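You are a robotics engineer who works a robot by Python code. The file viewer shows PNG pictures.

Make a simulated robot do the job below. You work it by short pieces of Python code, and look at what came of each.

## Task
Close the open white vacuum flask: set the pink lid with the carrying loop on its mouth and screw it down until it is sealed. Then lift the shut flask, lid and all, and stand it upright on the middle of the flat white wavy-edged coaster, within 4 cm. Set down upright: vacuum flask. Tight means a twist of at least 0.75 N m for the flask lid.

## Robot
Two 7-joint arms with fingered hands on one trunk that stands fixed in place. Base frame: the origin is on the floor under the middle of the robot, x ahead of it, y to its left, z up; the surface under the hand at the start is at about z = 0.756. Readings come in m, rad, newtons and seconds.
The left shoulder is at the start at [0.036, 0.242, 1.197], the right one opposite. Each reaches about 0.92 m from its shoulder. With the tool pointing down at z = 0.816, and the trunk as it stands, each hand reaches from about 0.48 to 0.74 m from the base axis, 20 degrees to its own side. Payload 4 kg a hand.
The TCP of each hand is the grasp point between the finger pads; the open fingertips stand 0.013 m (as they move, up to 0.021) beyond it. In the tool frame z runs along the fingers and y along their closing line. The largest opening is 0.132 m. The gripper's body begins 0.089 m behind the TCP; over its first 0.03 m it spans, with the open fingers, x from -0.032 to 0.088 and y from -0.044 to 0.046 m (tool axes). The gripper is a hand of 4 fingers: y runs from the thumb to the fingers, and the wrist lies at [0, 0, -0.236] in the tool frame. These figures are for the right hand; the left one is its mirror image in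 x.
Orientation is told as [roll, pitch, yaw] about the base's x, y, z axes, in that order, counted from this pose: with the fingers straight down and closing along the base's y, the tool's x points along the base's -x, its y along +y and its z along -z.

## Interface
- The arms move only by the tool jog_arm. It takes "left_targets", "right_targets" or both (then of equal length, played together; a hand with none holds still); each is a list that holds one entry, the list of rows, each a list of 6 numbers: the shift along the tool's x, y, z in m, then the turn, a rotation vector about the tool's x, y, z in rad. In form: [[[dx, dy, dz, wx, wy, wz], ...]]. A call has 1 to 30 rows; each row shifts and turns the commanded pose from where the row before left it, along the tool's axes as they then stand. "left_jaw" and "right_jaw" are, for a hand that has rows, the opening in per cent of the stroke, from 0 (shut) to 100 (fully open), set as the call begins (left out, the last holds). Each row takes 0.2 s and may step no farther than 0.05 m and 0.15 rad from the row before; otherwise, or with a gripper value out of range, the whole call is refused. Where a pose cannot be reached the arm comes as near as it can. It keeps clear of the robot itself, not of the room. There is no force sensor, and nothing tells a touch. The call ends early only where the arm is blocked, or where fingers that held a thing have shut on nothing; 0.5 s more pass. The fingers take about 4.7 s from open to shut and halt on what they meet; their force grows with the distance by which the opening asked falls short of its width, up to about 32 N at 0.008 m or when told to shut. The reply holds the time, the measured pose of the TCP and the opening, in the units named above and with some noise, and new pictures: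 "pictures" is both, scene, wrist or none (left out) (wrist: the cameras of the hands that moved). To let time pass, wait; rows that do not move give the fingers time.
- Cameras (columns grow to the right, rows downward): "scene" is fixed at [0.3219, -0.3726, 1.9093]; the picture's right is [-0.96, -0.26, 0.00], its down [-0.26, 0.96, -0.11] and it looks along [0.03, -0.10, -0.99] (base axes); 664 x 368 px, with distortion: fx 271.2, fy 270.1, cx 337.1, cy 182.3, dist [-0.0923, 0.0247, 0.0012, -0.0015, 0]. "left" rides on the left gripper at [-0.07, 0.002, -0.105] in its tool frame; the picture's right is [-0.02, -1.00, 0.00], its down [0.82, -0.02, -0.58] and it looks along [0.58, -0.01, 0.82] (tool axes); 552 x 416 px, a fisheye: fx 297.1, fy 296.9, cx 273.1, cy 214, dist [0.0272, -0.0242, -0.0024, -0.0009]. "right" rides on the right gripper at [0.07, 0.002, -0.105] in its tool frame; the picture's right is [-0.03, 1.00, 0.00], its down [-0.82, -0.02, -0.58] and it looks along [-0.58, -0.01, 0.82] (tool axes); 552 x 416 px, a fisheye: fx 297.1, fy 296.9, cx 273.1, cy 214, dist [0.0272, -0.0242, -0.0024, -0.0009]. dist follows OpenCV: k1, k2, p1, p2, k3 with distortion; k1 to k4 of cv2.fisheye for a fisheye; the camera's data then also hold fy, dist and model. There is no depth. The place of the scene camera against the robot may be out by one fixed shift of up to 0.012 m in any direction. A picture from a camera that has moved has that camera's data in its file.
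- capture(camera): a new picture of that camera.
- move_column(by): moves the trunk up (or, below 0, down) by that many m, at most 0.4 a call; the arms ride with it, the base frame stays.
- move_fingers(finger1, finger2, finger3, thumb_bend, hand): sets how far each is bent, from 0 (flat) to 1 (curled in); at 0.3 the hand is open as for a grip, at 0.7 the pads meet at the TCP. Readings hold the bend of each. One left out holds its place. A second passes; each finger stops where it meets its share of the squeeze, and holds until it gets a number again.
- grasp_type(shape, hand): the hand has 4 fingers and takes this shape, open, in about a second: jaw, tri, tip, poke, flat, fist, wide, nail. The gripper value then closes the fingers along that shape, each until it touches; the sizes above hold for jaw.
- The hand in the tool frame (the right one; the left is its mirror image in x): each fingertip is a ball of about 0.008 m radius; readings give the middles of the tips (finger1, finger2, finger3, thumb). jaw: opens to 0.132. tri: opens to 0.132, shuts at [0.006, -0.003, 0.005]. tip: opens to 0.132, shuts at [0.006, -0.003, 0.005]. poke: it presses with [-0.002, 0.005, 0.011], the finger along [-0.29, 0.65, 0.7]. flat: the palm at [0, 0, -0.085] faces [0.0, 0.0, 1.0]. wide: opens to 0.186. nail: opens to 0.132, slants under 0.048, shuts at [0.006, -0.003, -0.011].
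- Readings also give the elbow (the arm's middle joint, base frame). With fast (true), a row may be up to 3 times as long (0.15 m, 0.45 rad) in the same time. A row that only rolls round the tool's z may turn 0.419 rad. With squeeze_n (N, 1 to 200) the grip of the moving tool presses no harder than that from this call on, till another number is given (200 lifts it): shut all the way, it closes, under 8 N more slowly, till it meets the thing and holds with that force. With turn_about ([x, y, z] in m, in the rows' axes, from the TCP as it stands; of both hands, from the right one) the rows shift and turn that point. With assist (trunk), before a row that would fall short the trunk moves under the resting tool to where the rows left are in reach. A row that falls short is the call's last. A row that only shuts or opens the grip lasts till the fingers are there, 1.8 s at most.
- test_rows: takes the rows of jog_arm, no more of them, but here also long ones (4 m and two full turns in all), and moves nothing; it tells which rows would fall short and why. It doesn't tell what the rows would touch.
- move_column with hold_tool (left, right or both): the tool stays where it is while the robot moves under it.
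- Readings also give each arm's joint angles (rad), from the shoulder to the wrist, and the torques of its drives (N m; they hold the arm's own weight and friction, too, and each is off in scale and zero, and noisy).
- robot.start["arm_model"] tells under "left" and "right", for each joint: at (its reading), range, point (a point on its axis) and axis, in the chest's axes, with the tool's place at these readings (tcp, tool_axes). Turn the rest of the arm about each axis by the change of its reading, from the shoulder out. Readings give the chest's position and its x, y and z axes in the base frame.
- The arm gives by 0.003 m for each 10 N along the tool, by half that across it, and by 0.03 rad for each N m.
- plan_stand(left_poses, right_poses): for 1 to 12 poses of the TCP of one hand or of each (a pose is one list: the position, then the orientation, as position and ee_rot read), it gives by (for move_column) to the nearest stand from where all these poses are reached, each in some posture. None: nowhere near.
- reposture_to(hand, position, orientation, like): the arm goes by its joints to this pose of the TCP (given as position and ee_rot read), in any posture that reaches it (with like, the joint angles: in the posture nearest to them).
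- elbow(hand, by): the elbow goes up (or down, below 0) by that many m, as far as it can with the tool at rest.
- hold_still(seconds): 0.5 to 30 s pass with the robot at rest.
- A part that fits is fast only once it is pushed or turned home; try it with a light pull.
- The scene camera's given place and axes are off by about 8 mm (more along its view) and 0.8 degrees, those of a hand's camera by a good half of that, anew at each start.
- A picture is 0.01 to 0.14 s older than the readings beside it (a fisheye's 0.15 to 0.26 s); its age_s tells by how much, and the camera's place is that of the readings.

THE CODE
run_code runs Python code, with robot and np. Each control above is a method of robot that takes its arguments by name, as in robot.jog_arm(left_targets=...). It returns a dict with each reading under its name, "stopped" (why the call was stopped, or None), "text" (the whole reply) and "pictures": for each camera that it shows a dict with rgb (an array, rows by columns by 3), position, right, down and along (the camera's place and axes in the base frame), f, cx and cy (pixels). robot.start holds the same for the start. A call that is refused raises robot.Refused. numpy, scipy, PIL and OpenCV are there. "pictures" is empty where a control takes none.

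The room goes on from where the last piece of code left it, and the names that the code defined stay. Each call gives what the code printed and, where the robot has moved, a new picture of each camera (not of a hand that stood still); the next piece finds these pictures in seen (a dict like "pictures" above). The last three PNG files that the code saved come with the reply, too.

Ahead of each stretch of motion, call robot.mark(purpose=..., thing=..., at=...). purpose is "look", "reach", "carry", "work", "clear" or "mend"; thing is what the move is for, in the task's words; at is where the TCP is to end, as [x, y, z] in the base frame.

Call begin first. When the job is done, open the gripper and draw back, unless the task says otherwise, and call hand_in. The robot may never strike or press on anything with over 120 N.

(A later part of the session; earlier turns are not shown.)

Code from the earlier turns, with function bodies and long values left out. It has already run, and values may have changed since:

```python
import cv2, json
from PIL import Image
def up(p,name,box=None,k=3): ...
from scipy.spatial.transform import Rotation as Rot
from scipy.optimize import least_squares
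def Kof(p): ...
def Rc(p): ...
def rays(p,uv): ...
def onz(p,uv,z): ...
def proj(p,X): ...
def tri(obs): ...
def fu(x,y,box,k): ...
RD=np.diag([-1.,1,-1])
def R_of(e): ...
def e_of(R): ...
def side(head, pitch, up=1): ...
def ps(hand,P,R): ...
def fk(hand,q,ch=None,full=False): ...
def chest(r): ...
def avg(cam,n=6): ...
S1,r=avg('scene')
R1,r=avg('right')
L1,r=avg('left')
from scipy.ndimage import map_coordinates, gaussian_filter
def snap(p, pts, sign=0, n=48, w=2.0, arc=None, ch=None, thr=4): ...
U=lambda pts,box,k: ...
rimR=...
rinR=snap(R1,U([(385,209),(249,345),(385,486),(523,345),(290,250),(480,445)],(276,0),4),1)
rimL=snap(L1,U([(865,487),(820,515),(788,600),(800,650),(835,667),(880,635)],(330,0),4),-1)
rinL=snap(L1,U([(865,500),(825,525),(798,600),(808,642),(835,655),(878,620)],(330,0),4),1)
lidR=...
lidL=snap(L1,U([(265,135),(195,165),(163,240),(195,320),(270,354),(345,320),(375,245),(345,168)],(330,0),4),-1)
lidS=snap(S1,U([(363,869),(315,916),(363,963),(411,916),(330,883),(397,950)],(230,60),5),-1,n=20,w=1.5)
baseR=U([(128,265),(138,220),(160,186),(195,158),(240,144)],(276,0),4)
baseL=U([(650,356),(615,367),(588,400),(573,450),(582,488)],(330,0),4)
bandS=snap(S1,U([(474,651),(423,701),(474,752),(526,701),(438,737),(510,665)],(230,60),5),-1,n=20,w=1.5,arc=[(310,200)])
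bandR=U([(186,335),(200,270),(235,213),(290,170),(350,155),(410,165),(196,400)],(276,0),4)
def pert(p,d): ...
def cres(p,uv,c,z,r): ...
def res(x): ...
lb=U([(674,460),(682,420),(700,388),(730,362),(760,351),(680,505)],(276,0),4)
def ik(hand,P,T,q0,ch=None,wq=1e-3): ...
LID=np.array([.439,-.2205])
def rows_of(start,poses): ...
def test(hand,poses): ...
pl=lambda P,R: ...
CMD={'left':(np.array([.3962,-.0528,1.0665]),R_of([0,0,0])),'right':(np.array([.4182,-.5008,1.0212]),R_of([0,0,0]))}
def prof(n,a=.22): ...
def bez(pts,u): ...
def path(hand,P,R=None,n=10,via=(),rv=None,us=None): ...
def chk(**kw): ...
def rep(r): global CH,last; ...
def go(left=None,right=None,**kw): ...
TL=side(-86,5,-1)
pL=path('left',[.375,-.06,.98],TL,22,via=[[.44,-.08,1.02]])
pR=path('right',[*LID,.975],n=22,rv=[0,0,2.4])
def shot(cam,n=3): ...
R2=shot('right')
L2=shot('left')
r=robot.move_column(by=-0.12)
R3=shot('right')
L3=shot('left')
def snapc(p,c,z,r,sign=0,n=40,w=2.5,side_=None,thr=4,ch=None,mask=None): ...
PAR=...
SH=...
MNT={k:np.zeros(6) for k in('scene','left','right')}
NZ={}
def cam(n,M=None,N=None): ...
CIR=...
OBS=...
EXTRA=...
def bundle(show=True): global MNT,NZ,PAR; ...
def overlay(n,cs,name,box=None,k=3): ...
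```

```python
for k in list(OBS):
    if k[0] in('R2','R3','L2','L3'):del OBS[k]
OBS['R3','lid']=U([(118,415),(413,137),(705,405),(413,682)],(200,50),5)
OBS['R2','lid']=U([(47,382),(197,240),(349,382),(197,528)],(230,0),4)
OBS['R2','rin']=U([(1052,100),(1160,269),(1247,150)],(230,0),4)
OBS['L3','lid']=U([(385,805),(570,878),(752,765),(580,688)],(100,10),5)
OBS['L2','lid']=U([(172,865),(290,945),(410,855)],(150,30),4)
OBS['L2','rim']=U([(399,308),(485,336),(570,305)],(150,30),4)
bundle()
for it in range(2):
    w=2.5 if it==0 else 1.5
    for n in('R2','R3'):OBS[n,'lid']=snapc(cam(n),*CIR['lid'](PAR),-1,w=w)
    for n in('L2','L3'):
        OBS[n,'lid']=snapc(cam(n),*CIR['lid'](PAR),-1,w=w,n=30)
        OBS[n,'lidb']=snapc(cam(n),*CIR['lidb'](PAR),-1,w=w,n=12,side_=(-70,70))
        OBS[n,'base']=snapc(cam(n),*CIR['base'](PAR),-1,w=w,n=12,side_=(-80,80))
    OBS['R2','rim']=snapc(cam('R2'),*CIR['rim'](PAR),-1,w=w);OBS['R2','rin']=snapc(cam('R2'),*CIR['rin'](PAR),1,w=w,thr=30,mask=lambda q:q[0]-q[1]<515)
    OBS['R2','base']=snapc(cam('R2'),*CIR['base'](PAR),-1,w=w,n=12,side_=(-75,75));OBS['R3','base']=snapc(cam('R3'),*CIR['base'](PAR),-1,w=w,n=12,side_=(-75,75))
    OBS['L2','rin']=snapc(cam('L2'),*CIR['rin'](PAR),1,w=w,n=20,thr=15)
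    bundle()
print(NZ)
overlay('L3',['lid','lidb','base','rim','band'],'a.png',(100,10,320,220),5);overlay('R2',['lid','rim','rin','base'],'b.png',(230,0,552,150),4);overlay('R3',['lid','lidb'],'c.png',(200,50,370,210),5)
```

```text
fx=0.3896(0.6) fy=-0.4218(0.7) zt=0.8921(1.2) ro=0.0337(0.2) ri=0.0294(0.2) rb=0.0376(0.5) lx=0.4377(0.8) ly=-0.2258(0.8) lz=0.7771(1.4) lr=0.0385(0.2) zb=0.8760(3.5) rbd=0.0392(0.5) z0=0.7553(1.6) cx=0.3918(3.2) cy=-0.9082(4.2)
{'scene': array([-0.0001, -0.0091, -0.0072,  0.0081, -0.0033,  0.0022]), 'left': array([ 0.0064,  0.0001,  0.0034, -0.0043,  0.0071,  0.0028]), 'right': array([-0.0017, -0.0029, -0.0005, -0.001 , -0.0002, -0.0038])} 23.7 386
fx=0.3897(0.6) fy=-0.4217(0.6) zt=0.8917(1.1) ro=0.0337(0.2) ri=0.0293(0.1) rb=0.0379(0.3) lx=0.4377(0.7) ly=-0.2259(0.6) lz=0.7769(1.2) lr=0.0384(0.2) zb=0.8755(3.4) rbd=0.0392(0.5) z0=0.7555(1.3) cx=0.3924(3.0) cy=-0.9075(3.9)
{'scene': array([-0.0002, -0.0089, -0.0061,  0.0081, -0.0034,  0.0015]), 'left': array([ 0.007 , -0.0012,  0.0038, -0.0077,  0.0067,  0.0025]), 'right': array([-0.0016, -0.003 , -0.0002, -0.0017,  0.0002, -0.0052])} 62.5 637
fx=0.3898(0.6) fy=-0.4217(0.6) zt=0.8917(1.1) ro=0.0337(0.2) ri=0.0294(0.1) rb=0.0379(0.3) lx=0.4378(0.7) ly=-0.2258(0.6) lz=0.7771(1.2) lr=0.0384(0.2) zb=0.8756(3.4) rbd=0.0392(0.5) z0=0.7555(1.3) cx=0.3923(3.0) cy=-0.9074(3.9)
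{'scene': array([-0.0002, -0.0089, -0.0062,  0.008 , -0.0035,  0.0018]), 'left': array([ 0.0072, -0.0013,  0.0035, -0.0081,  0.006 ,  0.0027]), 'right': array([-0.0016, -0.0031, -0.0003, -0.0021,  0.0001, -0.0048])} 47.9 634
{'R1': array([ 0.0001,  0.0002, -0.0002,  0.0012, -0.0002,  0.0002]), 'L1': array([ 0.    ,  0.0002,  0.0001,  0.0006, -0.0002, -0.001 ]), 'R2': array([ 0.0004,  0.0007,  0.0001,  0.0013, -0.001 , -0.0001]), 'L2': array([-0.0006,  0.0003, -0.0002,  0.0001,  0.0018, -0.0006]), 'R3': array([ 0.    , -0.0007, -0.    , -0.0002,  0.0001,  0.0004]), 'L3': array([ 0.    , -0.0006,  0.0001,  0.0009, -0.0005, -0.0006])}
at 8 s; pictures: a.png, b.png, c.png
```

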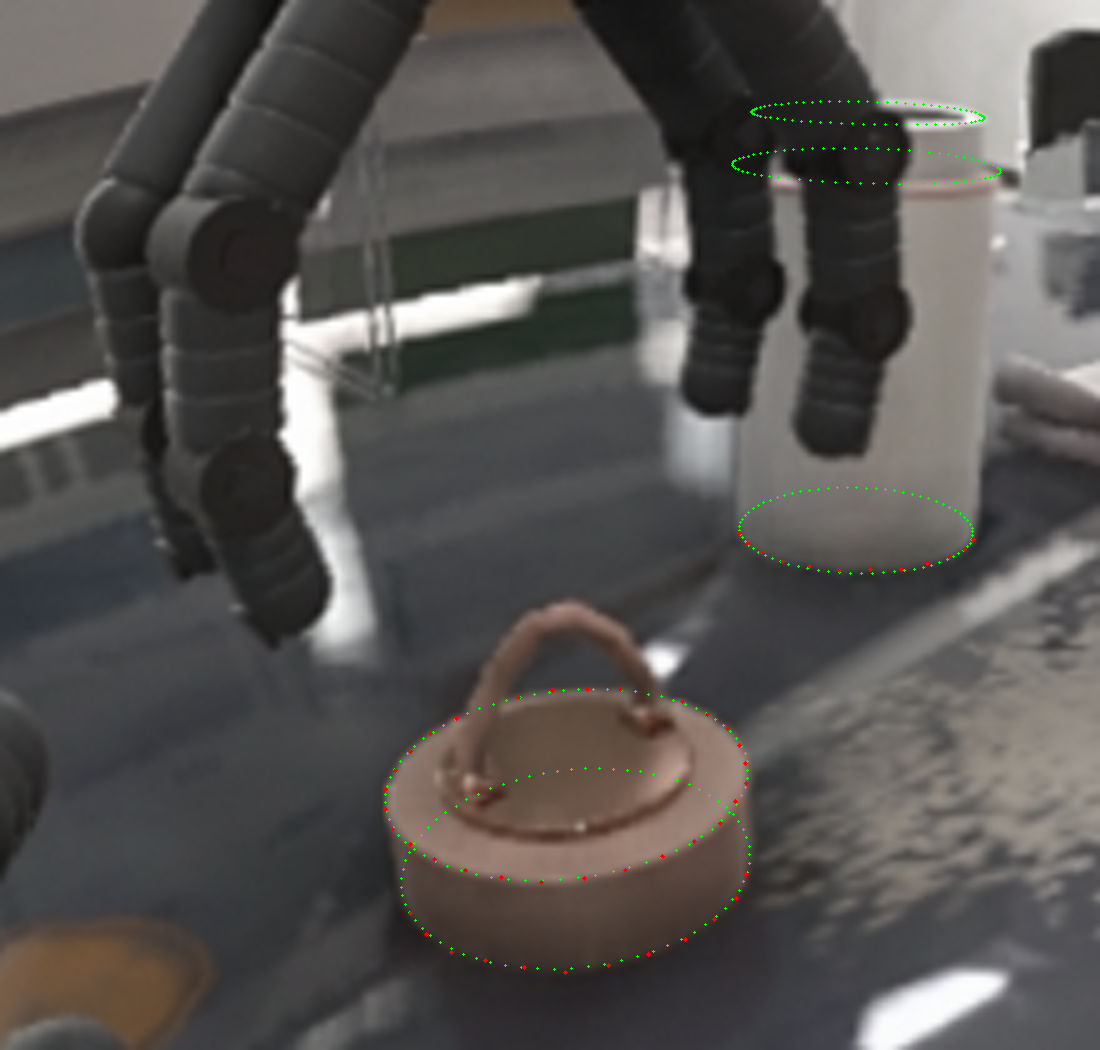

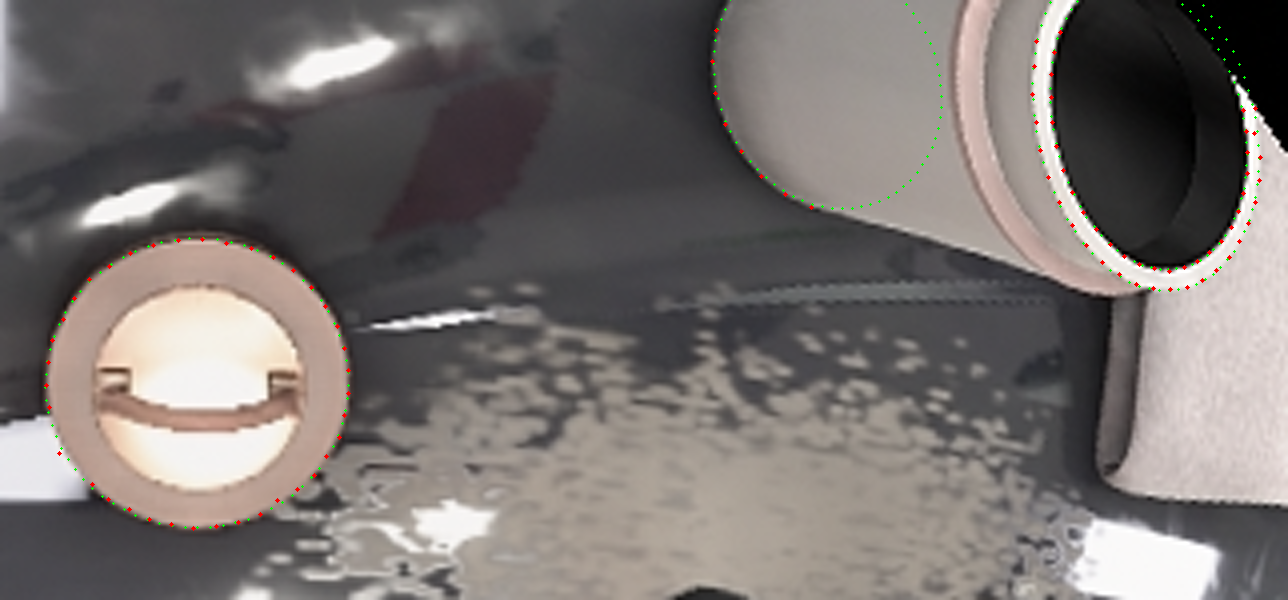

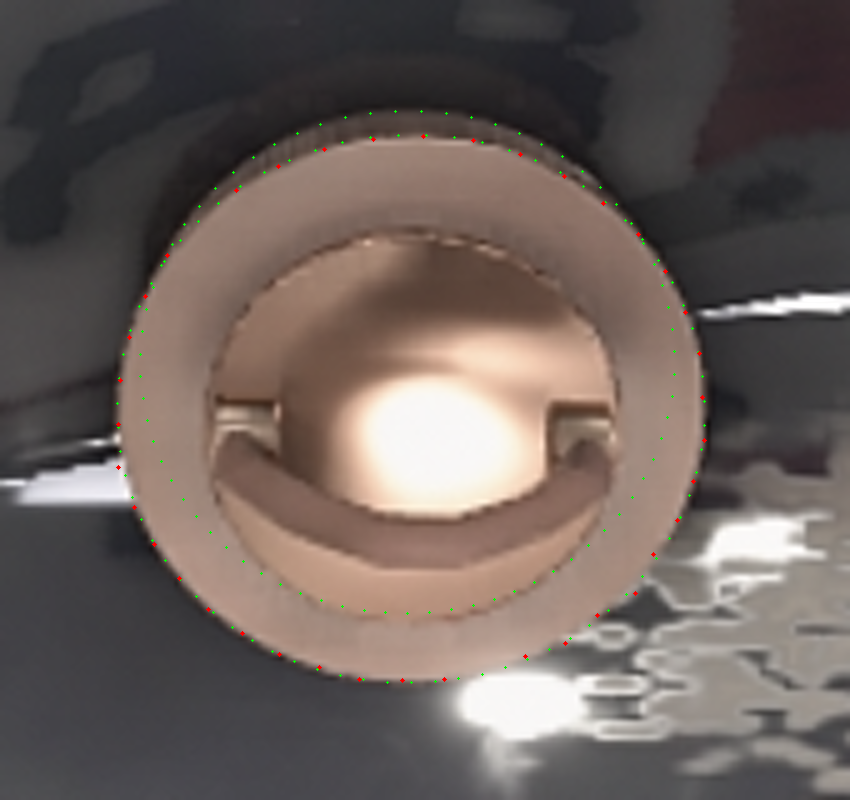

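```python
F=np.array([PAR['fx'],PAR['fy']]);LID=np.array([PAR['lx'],PAR['ly']])
CMD['right']=(CMD['right'][0]+[-.0015,.001,.0015],CMD['right'][1]);CMD['left']=(CMD['left'][0]+[-.0015,-.0004,.002],CMD['left'][1])
pR=path('right',[*LID,.775],n=7)
t_=robot.test_rows(right_targets=[rows_of(CMD['right'],pR)])['text'];print(t_)
if 'every row' in t_:
    robot.mark(purpose='reach',thing='pink lid with the carrying loop',at=[float(LID[0]),float(LID[1]),0.7725])
    r=go(right=pR)
    R4=shot('right');L4=shot('left')
    up(L4,'a.png',(100,60,320,230),5);up(R4,'b.png',None,2)
```

```text
every row is in reach
right fingertips at the last pose, as now bent (base frame): [[0.413, -0.281, 0.768], [0.386, -0.257, 0.768], [0.465, -0.171, 0.768], [0.491, -0.196, 0.769]]
t 9.5 stopped None chest [0.0399, -0.0006, 1.0763] [0.9885, 0.0, -0.1513]
left [ 0.3735 -0.0604  0.8605] [-0.047 -1.485 -1.457] w 0.1317 err [ 0.     -0.     -0.0015] [-0.0018  0.0039 -0.0028]
   q [ 1.344  0.836 -1.791  2.213 -2.335 -0.147 -1.325] tau [14.33 -1.04  7.67  2.67  0.28 -1.1  -0.6 ] elb [0.2951, 0.4816, 0.9716]
right [ 0.4386 -0.2277  0.7735] [0.002 0.    2.397] w 0.1014 err [ 0.0008 -0.0019 -0.0015] [-0.0015  0.0014 -0.003 ]
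   q [-0.845  2.442  0.648  2.129 -1.431  0.916  0.349] tau [15.27  2.27  5.56 -1.16 -0.18 -0.03  0.03] elb [0.3118, -0.4543, 1.2097]
at 10 s; pictures: scene, right, a.png, b.png
```

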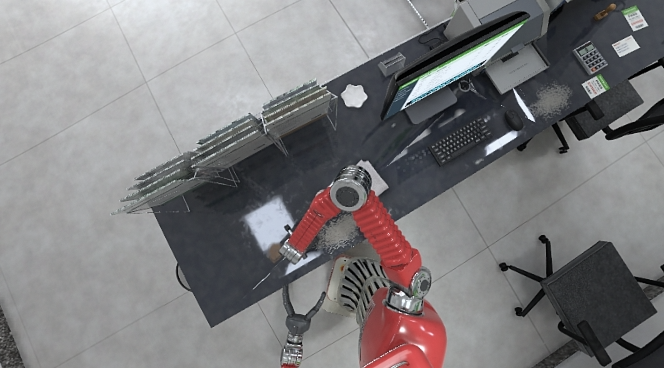

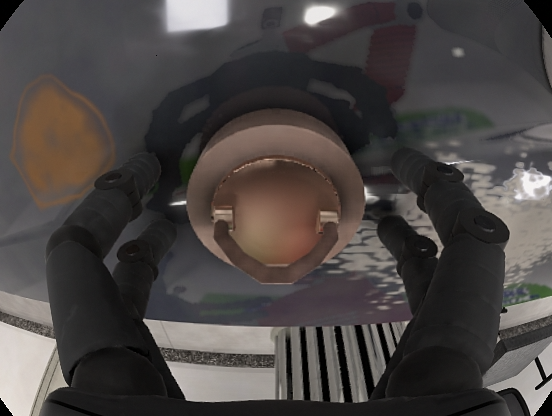

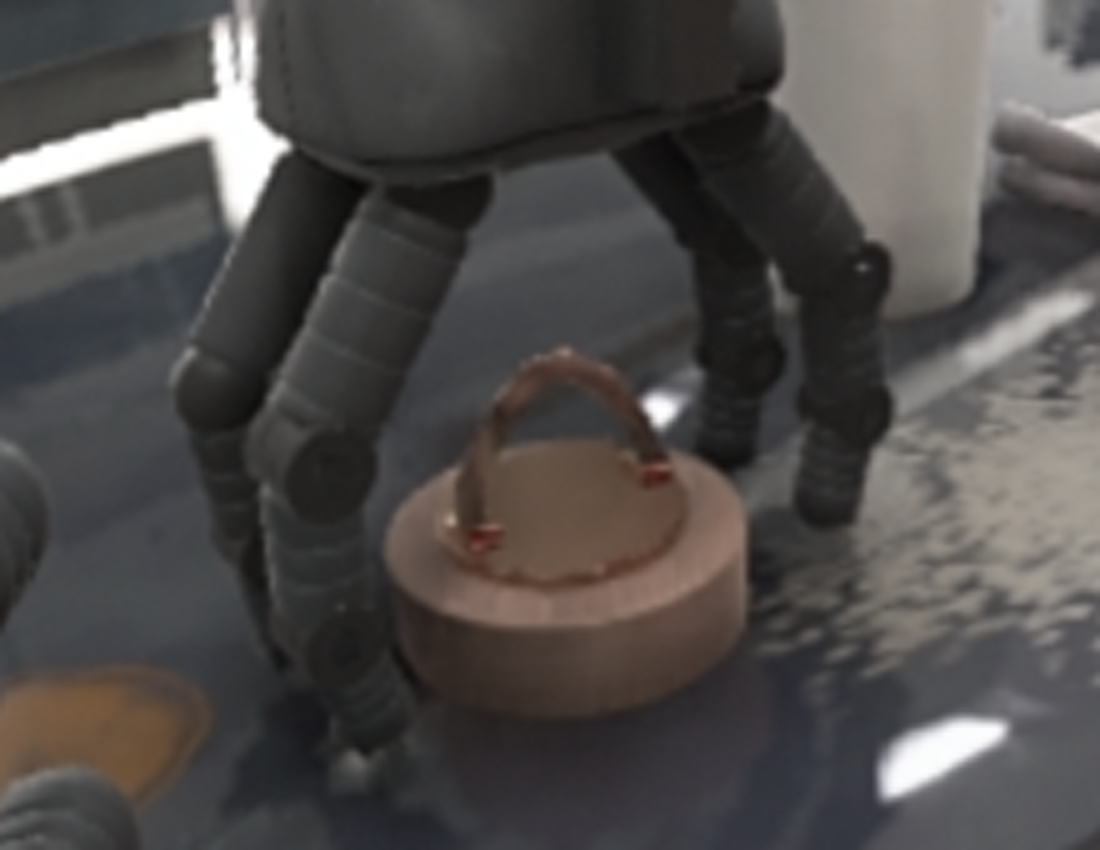

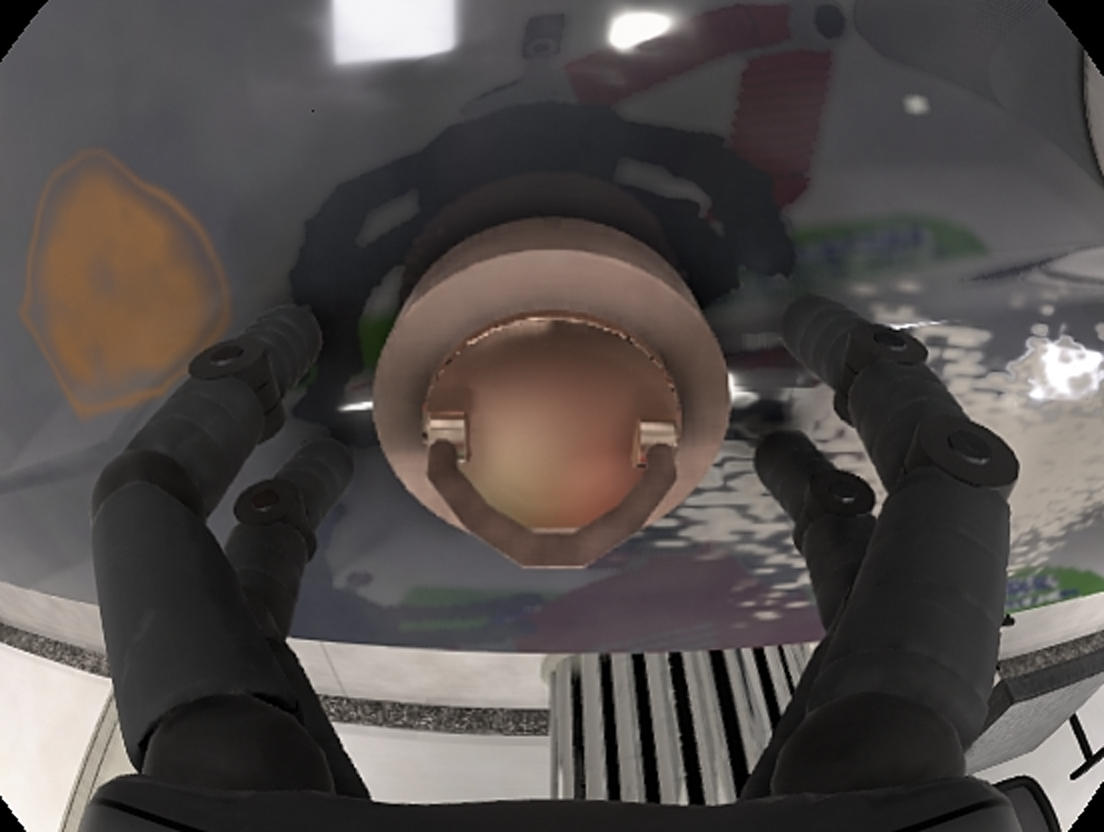

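```python
SH['R4']=('right',R4)
for w in(4,1.5):
    OBS['R4','lid']=snapc(cam('R4'),*CIR['lid'](PAR),-1,w=w,side_=(-130,130));OBS['R4','lidb']=snapc(cam('R4'),*CIR['lidb'](PAR),-1,w=w,n=12,side_=(-45,45))
    bundle(w<2)
print(NZ['R4'],'lid in tool',R4['R'].T@(np.array([PAR['lx'],PAR['ly'],PAR['lz']])-R4['tcp']-NZ['R4'][:3]))
CMD['right']=(CMD['right'][0]+[.0008,-.001,-.0013],CMD['right'][1]);CMD['left']=(CMD['left'][0]+[0,0,-.001],CMD['left'][1])
robot.mark(purpose='reach',thing='pink lid with the carrying loop',at=[float(LID[0]),float(LID[1]),0.7725])
r=go(right=path('right',[*CMD['right'][0][:2],.7725],n=2)+[(np.r_[CMD['right'][0][:2],.7725],CMD['right'][1])]*5,right_jaw=0)
print(r['right_fingertips'],r['right_bend'])
R5=shot('right');L5=shot('left')
up(L5,'a.png',(100,60,320,230),5);up(R5,'b.png',None,2)
```

```text
fx=0.3901(0.5) fy=-0.4221(0.6) zt=0.8919(1.1) ro=0.0338(0.2) ri=0.0295(0.1) rb=0.0379(0.3) lx=0.4383(0.7) ly=-0.2255(0.6) lz=0.7768(1.2) lr=0.0385(0.1) zb=0.8757(3.5) rbd=0.0394(0.5) z0=0.7550(1.3) cx=0.3930(3.0) cy=-0.9097(3.8)
{'scene': array([-0.0001, -0.0091, -0.0093,  0.0085, -0.0037,  0.0016]), 'left': array([ 0.0068, -0.001 ,  0.0021, -0.0082,  0.006 ,  0.0025]), 'right': array([-0.0022, -0.0025, -0.0012, -0.0028, -0.0001, -0.0053])} 56.2 687
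[-0.0004  0.0005  0.0008  0.0015  0.0012 -0.    ] lid in tool [-0.001  -0.0013 -0.0026]
t 13.1 stopped None chest [0.0399, -0.0006, 1.0763] [0.9885, 0.0, -0.1513]
left [ 0.3735 -0.0604  0.8604] [-0.047 -1.485 -1.457] w 0.1317 err [ 0.     -0.     -0.0006] [-0.0018  0.0039 -0.0028]
   q [ 1.344  0.836 -1.791  2.213 -2.335 -0.147 -1.325] tau [14.8  -0.71  8.18  2.35  0.33 -1.03 -0.63] elb [0.2951, 0.4816, 0.9716]
right [ 0.4385 -0.2265  0.7735] [0.    0.    2.399] w 0.0607 err [-0.0001  0.0003  0.001 ] [ 0.     0.    -0.001]
   q [-0.846  2.442  0.646  2.129 -1.436  0.913  0.353] tau [14.82  2.69  4.99 -1.15  0.06  0.34  0.04] elb [0.3111, -0.4581, 1.2083]
[[0.0179, 0.0384, 0.0045], [-0.0192, 0.0386, 0.0056], [-0.0178, -0.0398, 0.0053], [0.0184, -0.0398, 0.0046]] [0.52, 0.52, 0.51, 0.51]
at 13 s; pictures: scene, right, a.png, b.png
```

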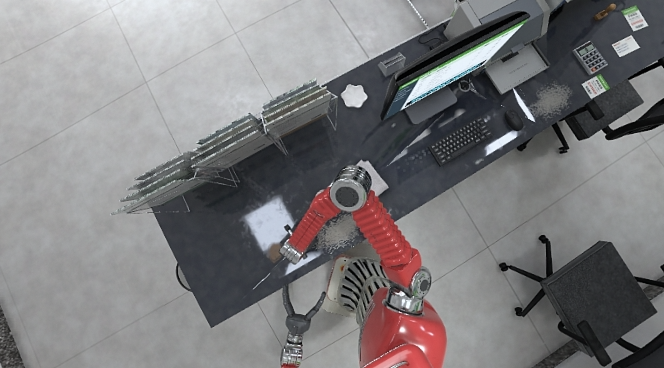

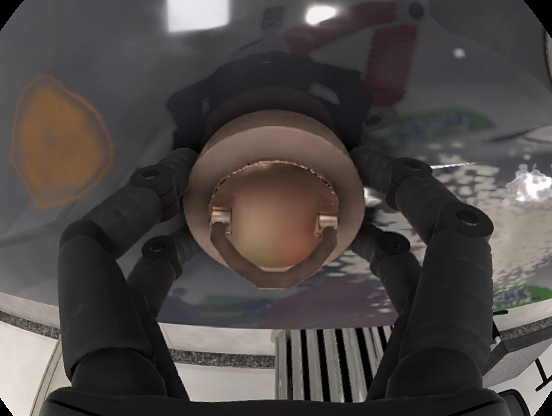

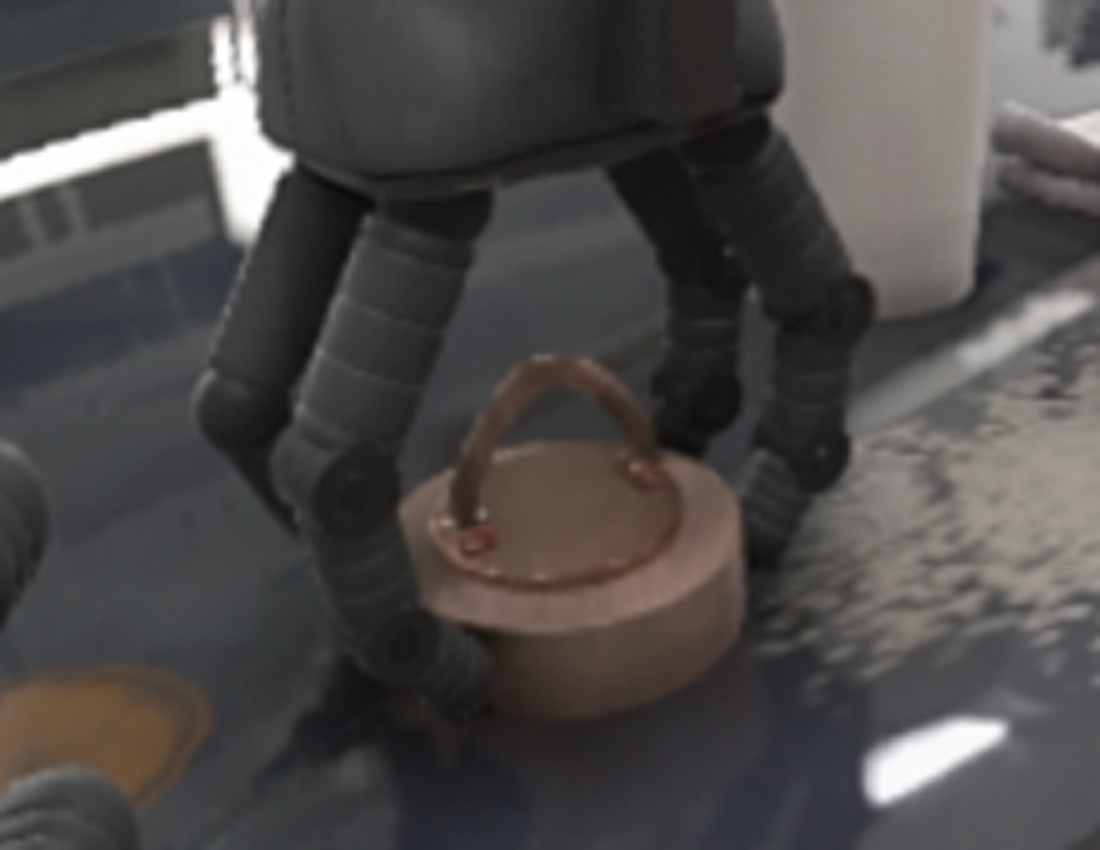

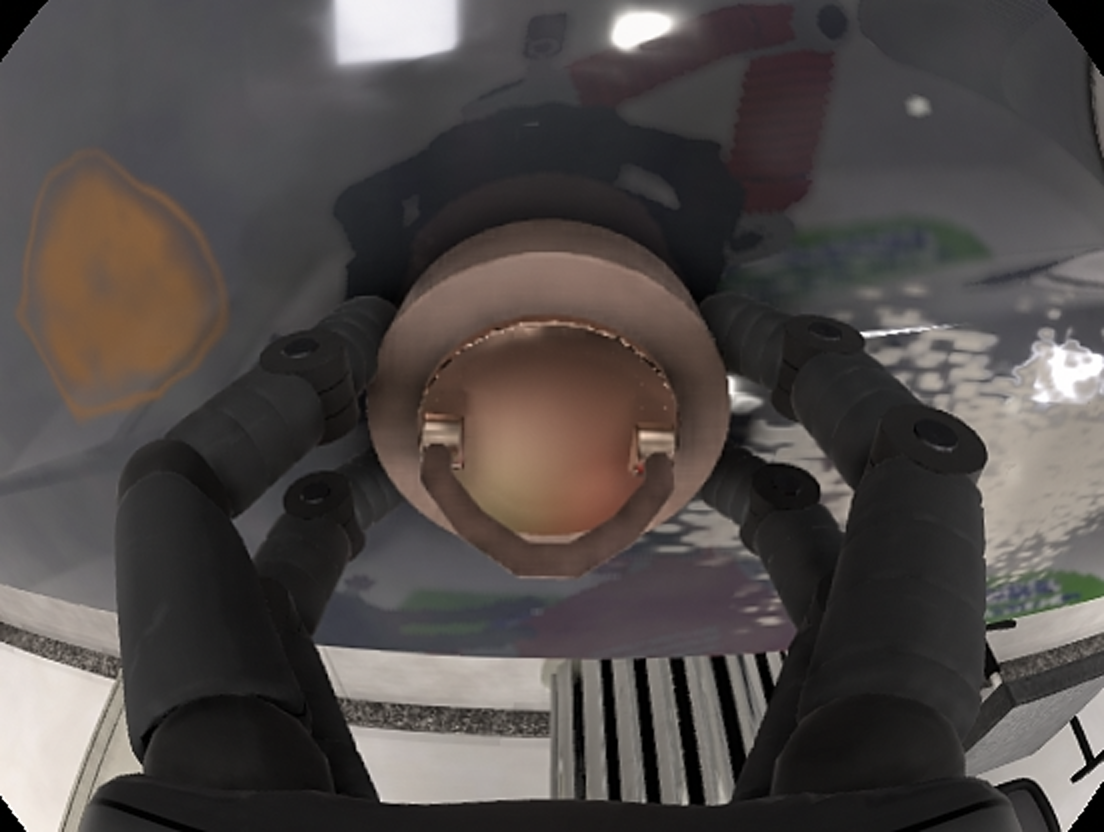

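```python
def toolcam(p,hand):
    C=Rc(p);m=MNT[hand];q=pert(p,np.r_[C@m[:3],C@m[3:]]);q['position']=p['R'].T@(q['position']-p['tcp'])
    for k in('right','down','along'):q[k]=p['R'].T@q[k]
    return q
for p in(R2,R3,R4,R5):t=toolcam(p,'right');print(t['position'],t['along'])
for p in(L2,L3,L4):t=toolcam(p,'left');print(t['position'],t['along'])
TC=toolcam(R5,'right')
def onx(p,uv,x):
    d=rays(p,uv)[0];return p['position']+d*(x-p['position'][0])/d[0]
for nm,uv,x_ in(('PIP',(935,432),.029),('DIP',(826,331),.028),('PIP out',(987,445),.029),('PIP open76 out',(1018,460),.029),('thumb out',(118,495),.02),('thumb open76 out',(92,500),.02)):
    print(nm,onx(TC,fu(*uv,(0,0),2),x_))
def lidpose(p,x0=None,show=None):
    t=dict(TC);t['rgb']=p['rgb'];x=np.array(x0 if x0 is not None else [0,0,-.004,0,0.])
    def lc(x): # camera in the lid's frame (z up, top face at 0)
        M=Rot.from_rotvec([x[3],x[4],0]).as_matrix()@RD;q=dict(t);q['position']=M.T@(t['position']-x[:3])
        for k in('right','down','along'):q[k]=M.T@t[k]
        return q
    c=np.zeros(2);H=PAR['lz']-PAR['z0'];r_=PAR['lr']
    for w in(5,3,1.5):
        a=snapc(lc(x),c,0,r_,-1,w=w,side_=(-130,130),n=60);b=snapc(lc(x),c,-H,r_,-1,w=w,side_=(-40,40),n=16,thr=3)
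        so=least_squares(lambda x:np.r_[cres(lc(x),a,c,0,r_),cres(lc(x),b,c,-H,r_) if len(b) else [],x[3:]/.1],x,loss='soft_l1',f_scale=.5,x_scale=[.001,.001,.001,.01,.01]);x=so.x
    return x,round(so.cost,2),len(a),len(b)
print(lidpose(R4));print(lidpose(R5))
```

```text
[ 0.0719  0.001  -0.1052] [-0.5807 -0.0132  0.8141]
[ 0.0722 -0.001  -0.1048] [-0.5781 -0.0132  0.8159]
[ 0.0712 -0.0007 -0.1053] [-0.5787 -0.0136  0.8155]
[ 0.0716 -0.0002 -0.1042] [-0.5793 -0.0151  0.8151]
[-0.069  -0.0034 -0.104 ] [ 0.5829 -0.0212  0.8122]
[-0.0681 -0.0043 -0.104 ] [ 0.5842 -0.0203  0.8114]
[-0.0691 -0.0044 -0.1035] [ 0.5849 -0.02    0.8109]
PIP [ 0.029   0.0525 -0.0465]
DIP [ 0.028   0.0486 -0.014 ]
PIP out [ 0.029   0.0604 -0.0499]
PIP open76 out [ 0.029   0.0642 -0.0536]
thumb out [ 0.02   -0.0688 -0.0478]
thumb open76 out [ 0.02   -0.074  -0.0493]
(array([-0.0005, -0.001 , -0.0011,  0.0048,  0.0102]), np.float64(3.15), 52, 16)
(array([-0.0004, -0.0017, -0.0034, -0.0003,  0.0055]), np.float64(2.73), 53, 16)
at 13 s; pictures: none, as the robot has not moved
```

```python
F=np.array([PAR['fx'],PAR['fy']])
TL=side(-86,3,-1);GL=np.r_[F,.822]-.003*TL[:,2]
n=24
us=prof(n);P0=CMD['right'][0]
yaw=np.r_[0,0,prof(n-2,.15)]*2.4
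pR=[(bez([P0,[P0[0],P0[1],.91],[.43,-.27,.965],[*F,.945]],u),Rot.from_rotvec([0,0,a]).as_matrix()@CMD['right'][1]) for u,a in zip(us,yaw)]
pL=path('left',GL,TL,via=[GL-.17*TL[:,2]],us=np.r_[[0]*8,prof(20,.3)])
pR+= [pR[-1]]*4
chk(left=pL,right=pR)
q=np.array(last['right_joint angles']);ql=np.array(last['left_joint angles'])
for (p,r_),(pl_,rl) in list(zip(pR,pL))[1::2]:
    q,e=ik('right',p,r_,q);ql,el=ik('left',pl_,rl,ql);print(p.round(3),q.round(2),round(e,4),'|',pl_.round(3),ql.round(2),round(el,4))
print(fk('left',ql,full=True)[2])
```

```text
left_targets 28 0.0266 0.0025
right_targets 28 0.0199 0.1282
every row is in reach
left fingertips at the last pose, as now bent (base frame): [[0.464, -0.42, 0.841], [0.464, -0.418, 0.805], [0.316, -0.428, 0.805], [0.316, -0.43, 0.841]]
right fingertips at the last pose, as now bent (base frame): [[0.426, -0.4, 0.941], [0.429, -0.436, 0.941], [0.353, -0.443, 0.941], [0.349, -0.406, 0.941]]
[ 0.439 -0.227  0.781] [-0.84  2.44  0.65  2.13 -1.42  0.92  0.34] 0.0 | [ 0.374 -0.06   0.861] [ 1.34  0.84 -1.79  2.21 -2.34 -0.15 -1.33] 0.0
[ 0.438 -0.228  0.804] [-0.79  2.42  0.68  2.14 -1.37  0.97  0.23] 0.0 | [ 0.374 -0.06   0.861] [ 1.34  0.84 -1.79  2.21 -2.34 -0.15 -1.33] 0.0
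[ 0.438 -0.231  0.839] [-0.73  2.37  0.72  2.15 -1.31  1.06 -0.03] 0.0 | [ 0.374 -0.06   0.861] [ 1.34  0.84 -1.79  2.21 -2.34 -0.15 -1.33] 0.0
[ 0.436 -0.239  0.871] [-0.68  2.32  0.77  2.15 -1.26  1.15 -0.33] 0.0 | [ 0.374 -0.06   0.861] [ 1.34  0.84 -1.79  2.21 -2.34 -0.15 -1.33] 0.0
[ 0.433 -0.251  0.897] [-0.64  2.26  0.8   2.15 -1.22  1.24 -0.62] 0.0 | [ 0.374 -0.069  0.86 ] [ 1.31  0.81 -1.76  2.2  -2.33 -0.13 -1.34] 0.0
[ 0.429 -0.267  0.918] [-0.6   2.2   0.83  2.15 -1.2   1.32 -0.92] 0.0 | [ 0.374 -0.096  0.855] [ 1.22  0.74 -1.67  2.17 -2.33 -0.06 -1.37] 0.0
[ 0.424 -0.289  0.933] [-0.57  2.12  0.85  2.14 -1.2   1.4  -1.22] 0.0 | [ 0.376 -0.141  0.849] [ 1.12  0.6  -1.57  2.1  -2.36  0.03 -1.38] 0.0
[ 0.417 -0.317  0.944] [-0.54  2.03  0.86  2.14 -1.21  1.48 -1.53] 0.0 | [ 0.378 -0.193  0.842] [ 1.05  0.45 -1.51  1.99 -2.4   0.1  -1.39] 0.0
[ 0.409 -0.35   0.948] [-0.51  1.92  0.86  2.14 -1.24  1.57 -1.86] 0.0 | [ 0.38  -0.245  0.836] [ 1.02  0.3  -1.49  1.87 -2.43  0.14 -1.4 ] 0.0
[ 0.399 -0.387  0.948] [-0.48  1.81  0.87  2.12 -1.29  1.66 -2.2 ] 0.0 | [ 0.382 -0.296  0.831] [ 1.    0.15 -1.49  1.73 -2.44  0.14 -1.4 ] 0.0
[ 0.392 -0.413  0.946] [-0.46  1.73  0.87  2.11 -1.33  1.71 -2.49] 0.0 | [ 0.385 -0.346  0.827] [ 1.01  0.01 -1.5   1.57 -2.45  0.11 -1.41] 0.0
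[ 0.39  -0.422  0.945] [-0.46  1.7   0.87  2.1  -1.34  1.74 -2.59] 0.0 | [ 0.388 -0.387  0.824] [ 1.03 -0.11 -1.53  1.42 -2.43  0.06 -1.4 ] 0.0
[ 0.39  -0.422  0.945] [-0.46  1.7   0.87  2.1  -1.34  1.74 -2.59] 0.0 | [ 0.389 -0.411  0.823] [ 1.05 -0.18 -1.55  1.32 -2.42  0.03 -1.39] 0.0
[ 0.39  -0.422  0.945] [-0.46  1.7   0.87  2.1  -1.34  1.74 -2.59] 0.0 | [ 0.39  -0.419  0.822] [ 1.06 -0.21 -1.56  1.29 -2.41  0.01 -1.39] 0.0
[[ 0.0589  0.1699  1.0749]
 [ 0.0588  0.2419  1.0748]
 [ 0.1408  0.2201  1.0111]
 [ 0.3273  0.1393  0.8665]
 [ 0.3586  0.0376  0.8434]
 [ 0.3734 -0.1837  0.8345]
 [ 0.3773 -0.2385  0.8317]]
at 13 s; pictures: scene
```

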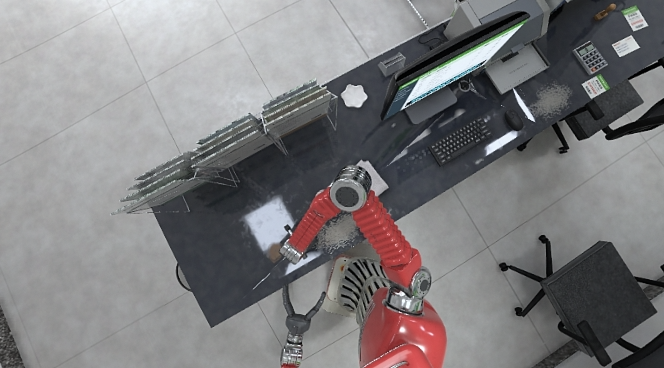

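```python
yaw=np.r_[0,0,prof(n-2,.15)]*2.55
pR=[(bez([P0,[P0[0],P0[1],.91],[.43,-.27,.965],[*F,.94]],u),Rot.from_rotvec([0,0,a]).as_matrix()@CMD['right'][1]) for u,a in zip(us,yaw)];pR+=[pR[-1]]*4
robot.mark(purpose='carry',thing='pink lid with the carrying loop',at=[float(F[0]),float(F[1]),0.94])
r=go(pL,pR,left_jaw=85)
R6=shot('right');L6=shot('left');print(lidpose(R6));print(r['left_fingertips'],r['right_fingertips'])
up(L6,'a.png',None,2);up(R6,'b.png',None,2)
```

```text
t 19.2 stopped None chest [0.0399, -0.0007, 1.0758] [0.9884, 0.0, -0.1517]
left [ 0.3891 -0.4194  0.8241] [-0.029 -1.519 -1.474] w 0.1125 err [-0.0008 -0.0003  0.0019] [-0.0007  0.0015 -0.002 ]
   q [ 1.059 -0.206 -1.557  1.293 -2.339  0.017 -1.468] tau [15.35 -9.3   7.62  3.59  0.16 -1.14 -0.62] elb [0.3279, 0.1414, 0.8638]
right [ 0.3896 -0.4209  0.9412] [ 0.    -0.002 -1.339] w 0.0602 err [-0.0005  0.0012  0.0012] [-0.0019 -0.0005 -0.0058]
   q [-0.417  1.707  0.82   2.112 -1.346  1.724 -2.728] tau [ 8.64 11.97  7.47 -1.54 -0.04  0.04 -0.02] elb [0.1133, -0.5893, 1.1217]
(array([-0.0002, -0.0017, -0.0035, -0.0034, -0.0028]), np.float64(4.21), 48, 16)
[[-0.0178, 0.0649, 0.0063], [0.0176, 0.0645, 0.0055], [0.0182, -0.0642, 0.0065], [-0.0182, -0.0643, 0.0062]] [[0.0179, 0.0384, 0.0045], [-0.0192, 0.0386, 0.0056], [-0.0178, -0.0398, 0.0053], [0.0184, -0.0398, 0.0046]]
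at 19 s; pictures: scene, right, left, a.png, b.png
```

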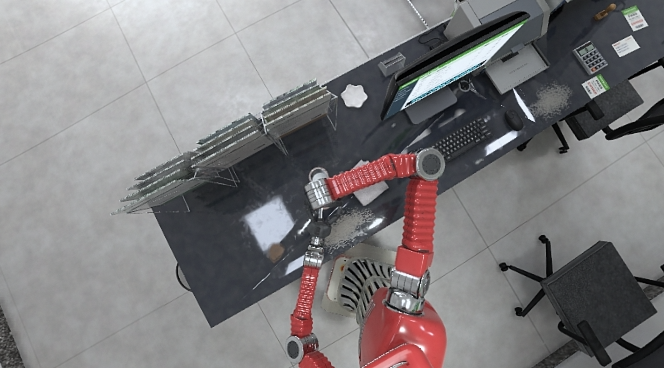

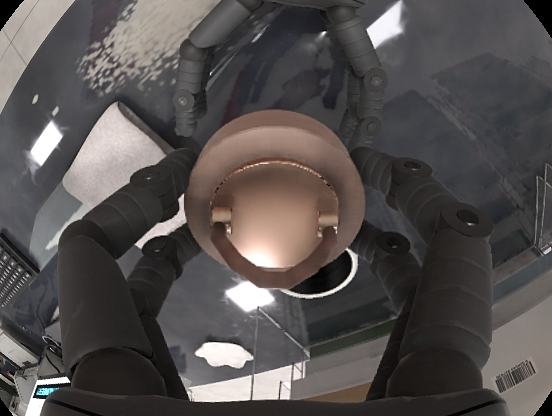

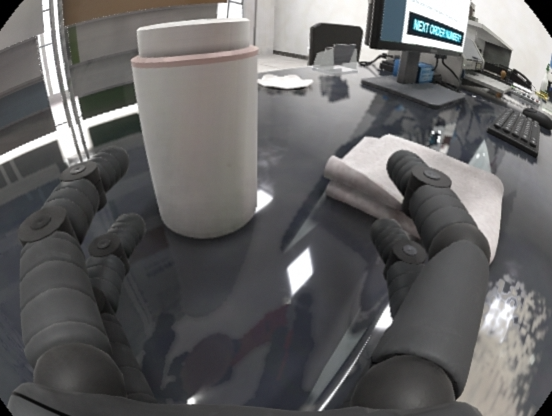

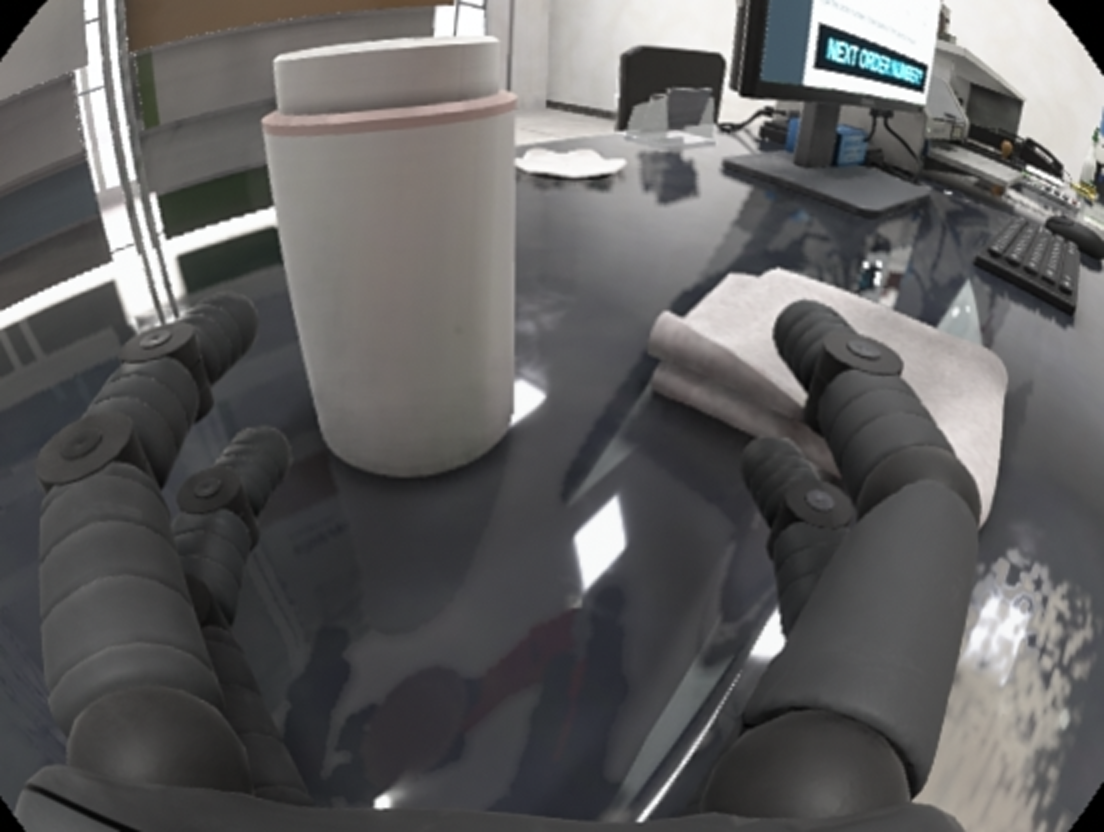

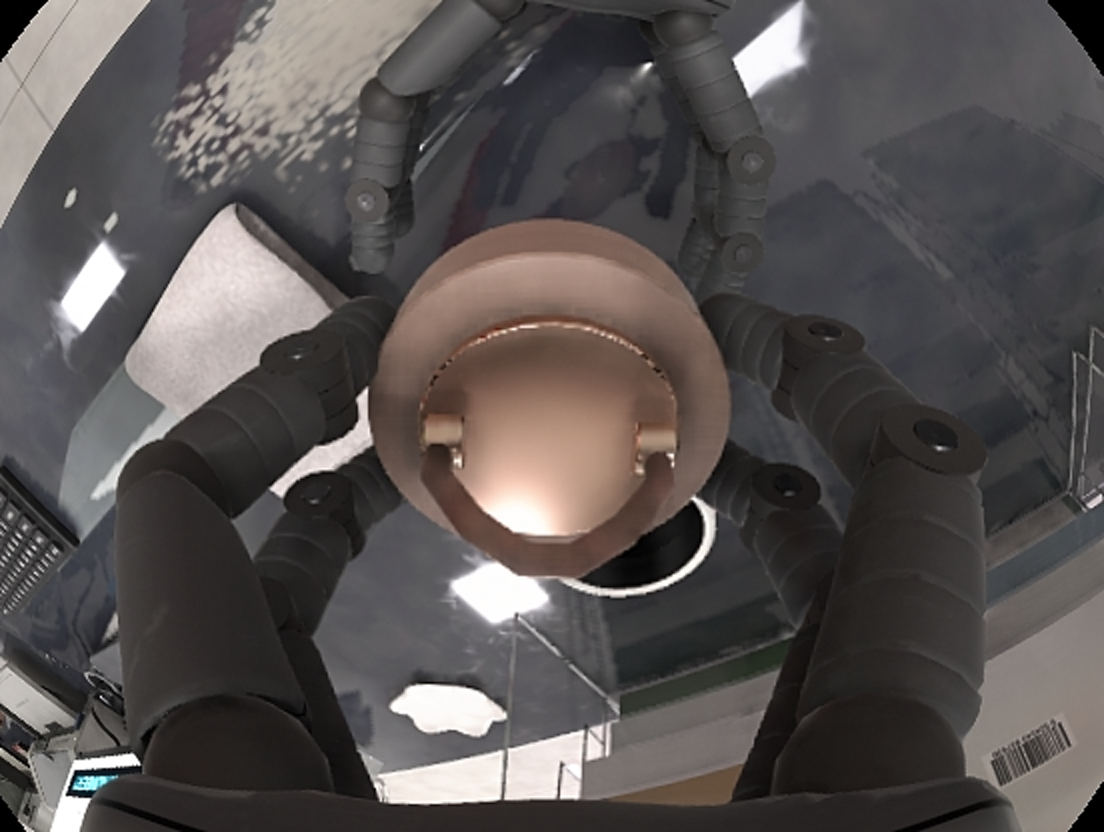

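```python
S6=shot('scene');L6b=shot('left')
print('still',np.abs(L6b['rgb'].astype(int)-L6['rgb']).mean(2).max())
SH['R6']=('right',R6);SH['L6']=('left',L6)
PAR.update(gx=.43,gy=-.49)
G=lambda P:np.array([P['gx'],P['gy']])
CIR.update(rim2=lambda P:(G(P),P['zt'],P['ro']),rin2=lambda P:(G(P),P['zt'],P['ri']),base2=lambda P:(G(P),P['z0']+.001,P['rb']),band2=lambda P:(G(P),P['zb'],P['rbd']))
OBS['L6','base2']=U([(330,450),(405,477),(470,461),(505,433)],(0,0),2)
OBS['R6','rim2']=U([(718,520),(685,578),(620,598),(570,586)],(0,0),2)
bundle(False)
for w in(3,1.5):
    OBS['L6','base2']=snapc(cam('L6'),*CIR['base2'](PAR),-1,w=w,n=20,side_=(-70,70))
    mk=lambda q:np.hypot(q[0]-274,q[1]-200)>94
    OBS['R6','rim2']=snapc(cam('R6'),*CIR['rim2'](PAR),-1,w=w,n=60,thr=30,mask=mk);OBS['R6','rin2']=snapc(cam('R6'),*CIR['rin2'](PAR),1,w=w,n=60,thr=30,mask=mk)
    bundle(w<2)
print(NZ['R6'],NZ['L6'])
overlay('L6',['base2','rim2','band2'],'a.png',(100,0,330,260),4)
Image.fromarray(cv2.resize(np.hstack([S1['rgb'][70:260,260:420],S6['rgb'][70:260,260:420]]),None,fx=4,fy=4,interpolation=cv2.INTER_CUBIC)).save('b.png')
F2=G(PAR)
for hd in(-86,-80,-74,-68):
    T=side(hd,3,-1);print(hd,ik('left',np.r_[F2,.822]-.003*T[:,2],T,np.array(last['left_joint angles'])),test('left',[(np.r_[F2,.822]-.003*T[:,2],T)]).split('\n')[0])
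```

```text
still 6.666666666666667
fx=0.3900(0.5) fy=-0.4219(0.5) zt=0.8915(1.1) ro=0.0338(0.1) ri=0.0294(0.1) rb=0.0380(0.3) lx=0.4377(0.5) ly=-0.2256(0.5) lz=0.7767(1.2) lr=0.0384(0.1) zb=0.8753(3.4) rbd=0.0393(0.5) z0=0.7550(1.2) cx=0.3938(2.9) cy=-0.9088(3.7) gx=0.4366(0.8) gy=-0.5029(1.1)
{'scene': array([-0.0002, -0.009 , -0.0078,  0.0084, -0.0036, -0.0001]), 'left': array([ 0.0077, -0.0006,  0.0033, -0.0081,  0.0057,  0.0006]), 'right': array([-0.0019, -0.0024, -0.0004, -0.0029,  0.0016, -0.007 ])} 63.2 768
[ 0.0004 -0.0001  0.0001  0.     -0.0008  0.0005] [-0.0004  0.0001 -0.0004  0.0005  0.0005 -0.0006]
-86 (array([ 1.1548, -0.3914, -1.6032,  0.9663, -2.8523, -0.0917, -0.8381]), np.float64(0.033892245483830685)) left hand would fall short: row 1 (row 1: the arm would meet the robot's body; short by 0.055 m and 0.0 rad; no clear posture reaches the last pose from here; with assist the robot looks for a place from which the rows are in reach)
-80 (array([ 1.0739, -0.3914, -1.5154,  1.0044, -2.8523,  0.0061, -0.9571]), np.float64(0.03174151380465743)) left hand would fall short: row 1 (row 1: the arm would meet the robot's body; short by 0.058 m and 0.07 rad; no clear posture reaches the last pose from here; with assist the robot looks for a place from which the rows are in reach)
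-74 (array([ 0.9902, -0.3914, -1.4272,  1.0442, -2.8523,  0.089 , -1.0801]), np.float64(0.03494819196631462)) left hand would fall short: row 1 (row 1: the arm would meet the robot's body; short by 0.065 m and 0.14 rad; no clear posture reaches the last pose from here; with assist the robot looks for a place from which the rows are in reach)
-68 (array([ 0.917 , -0.3914, -1.3522,  1.0789, -2.8523,  0.1477, -1.1857]), np.float64(0.04368124206647808)) left hand would fall short: row 1 (row 1: the arm would meet the robot's body; short by 0.07 m and 0.227 rad; no clear posture reaches the last pose from here; with assist the robot looks for a place from which the rows are in reach)
at 19 s; pictures: scene, a.png, b.png
```

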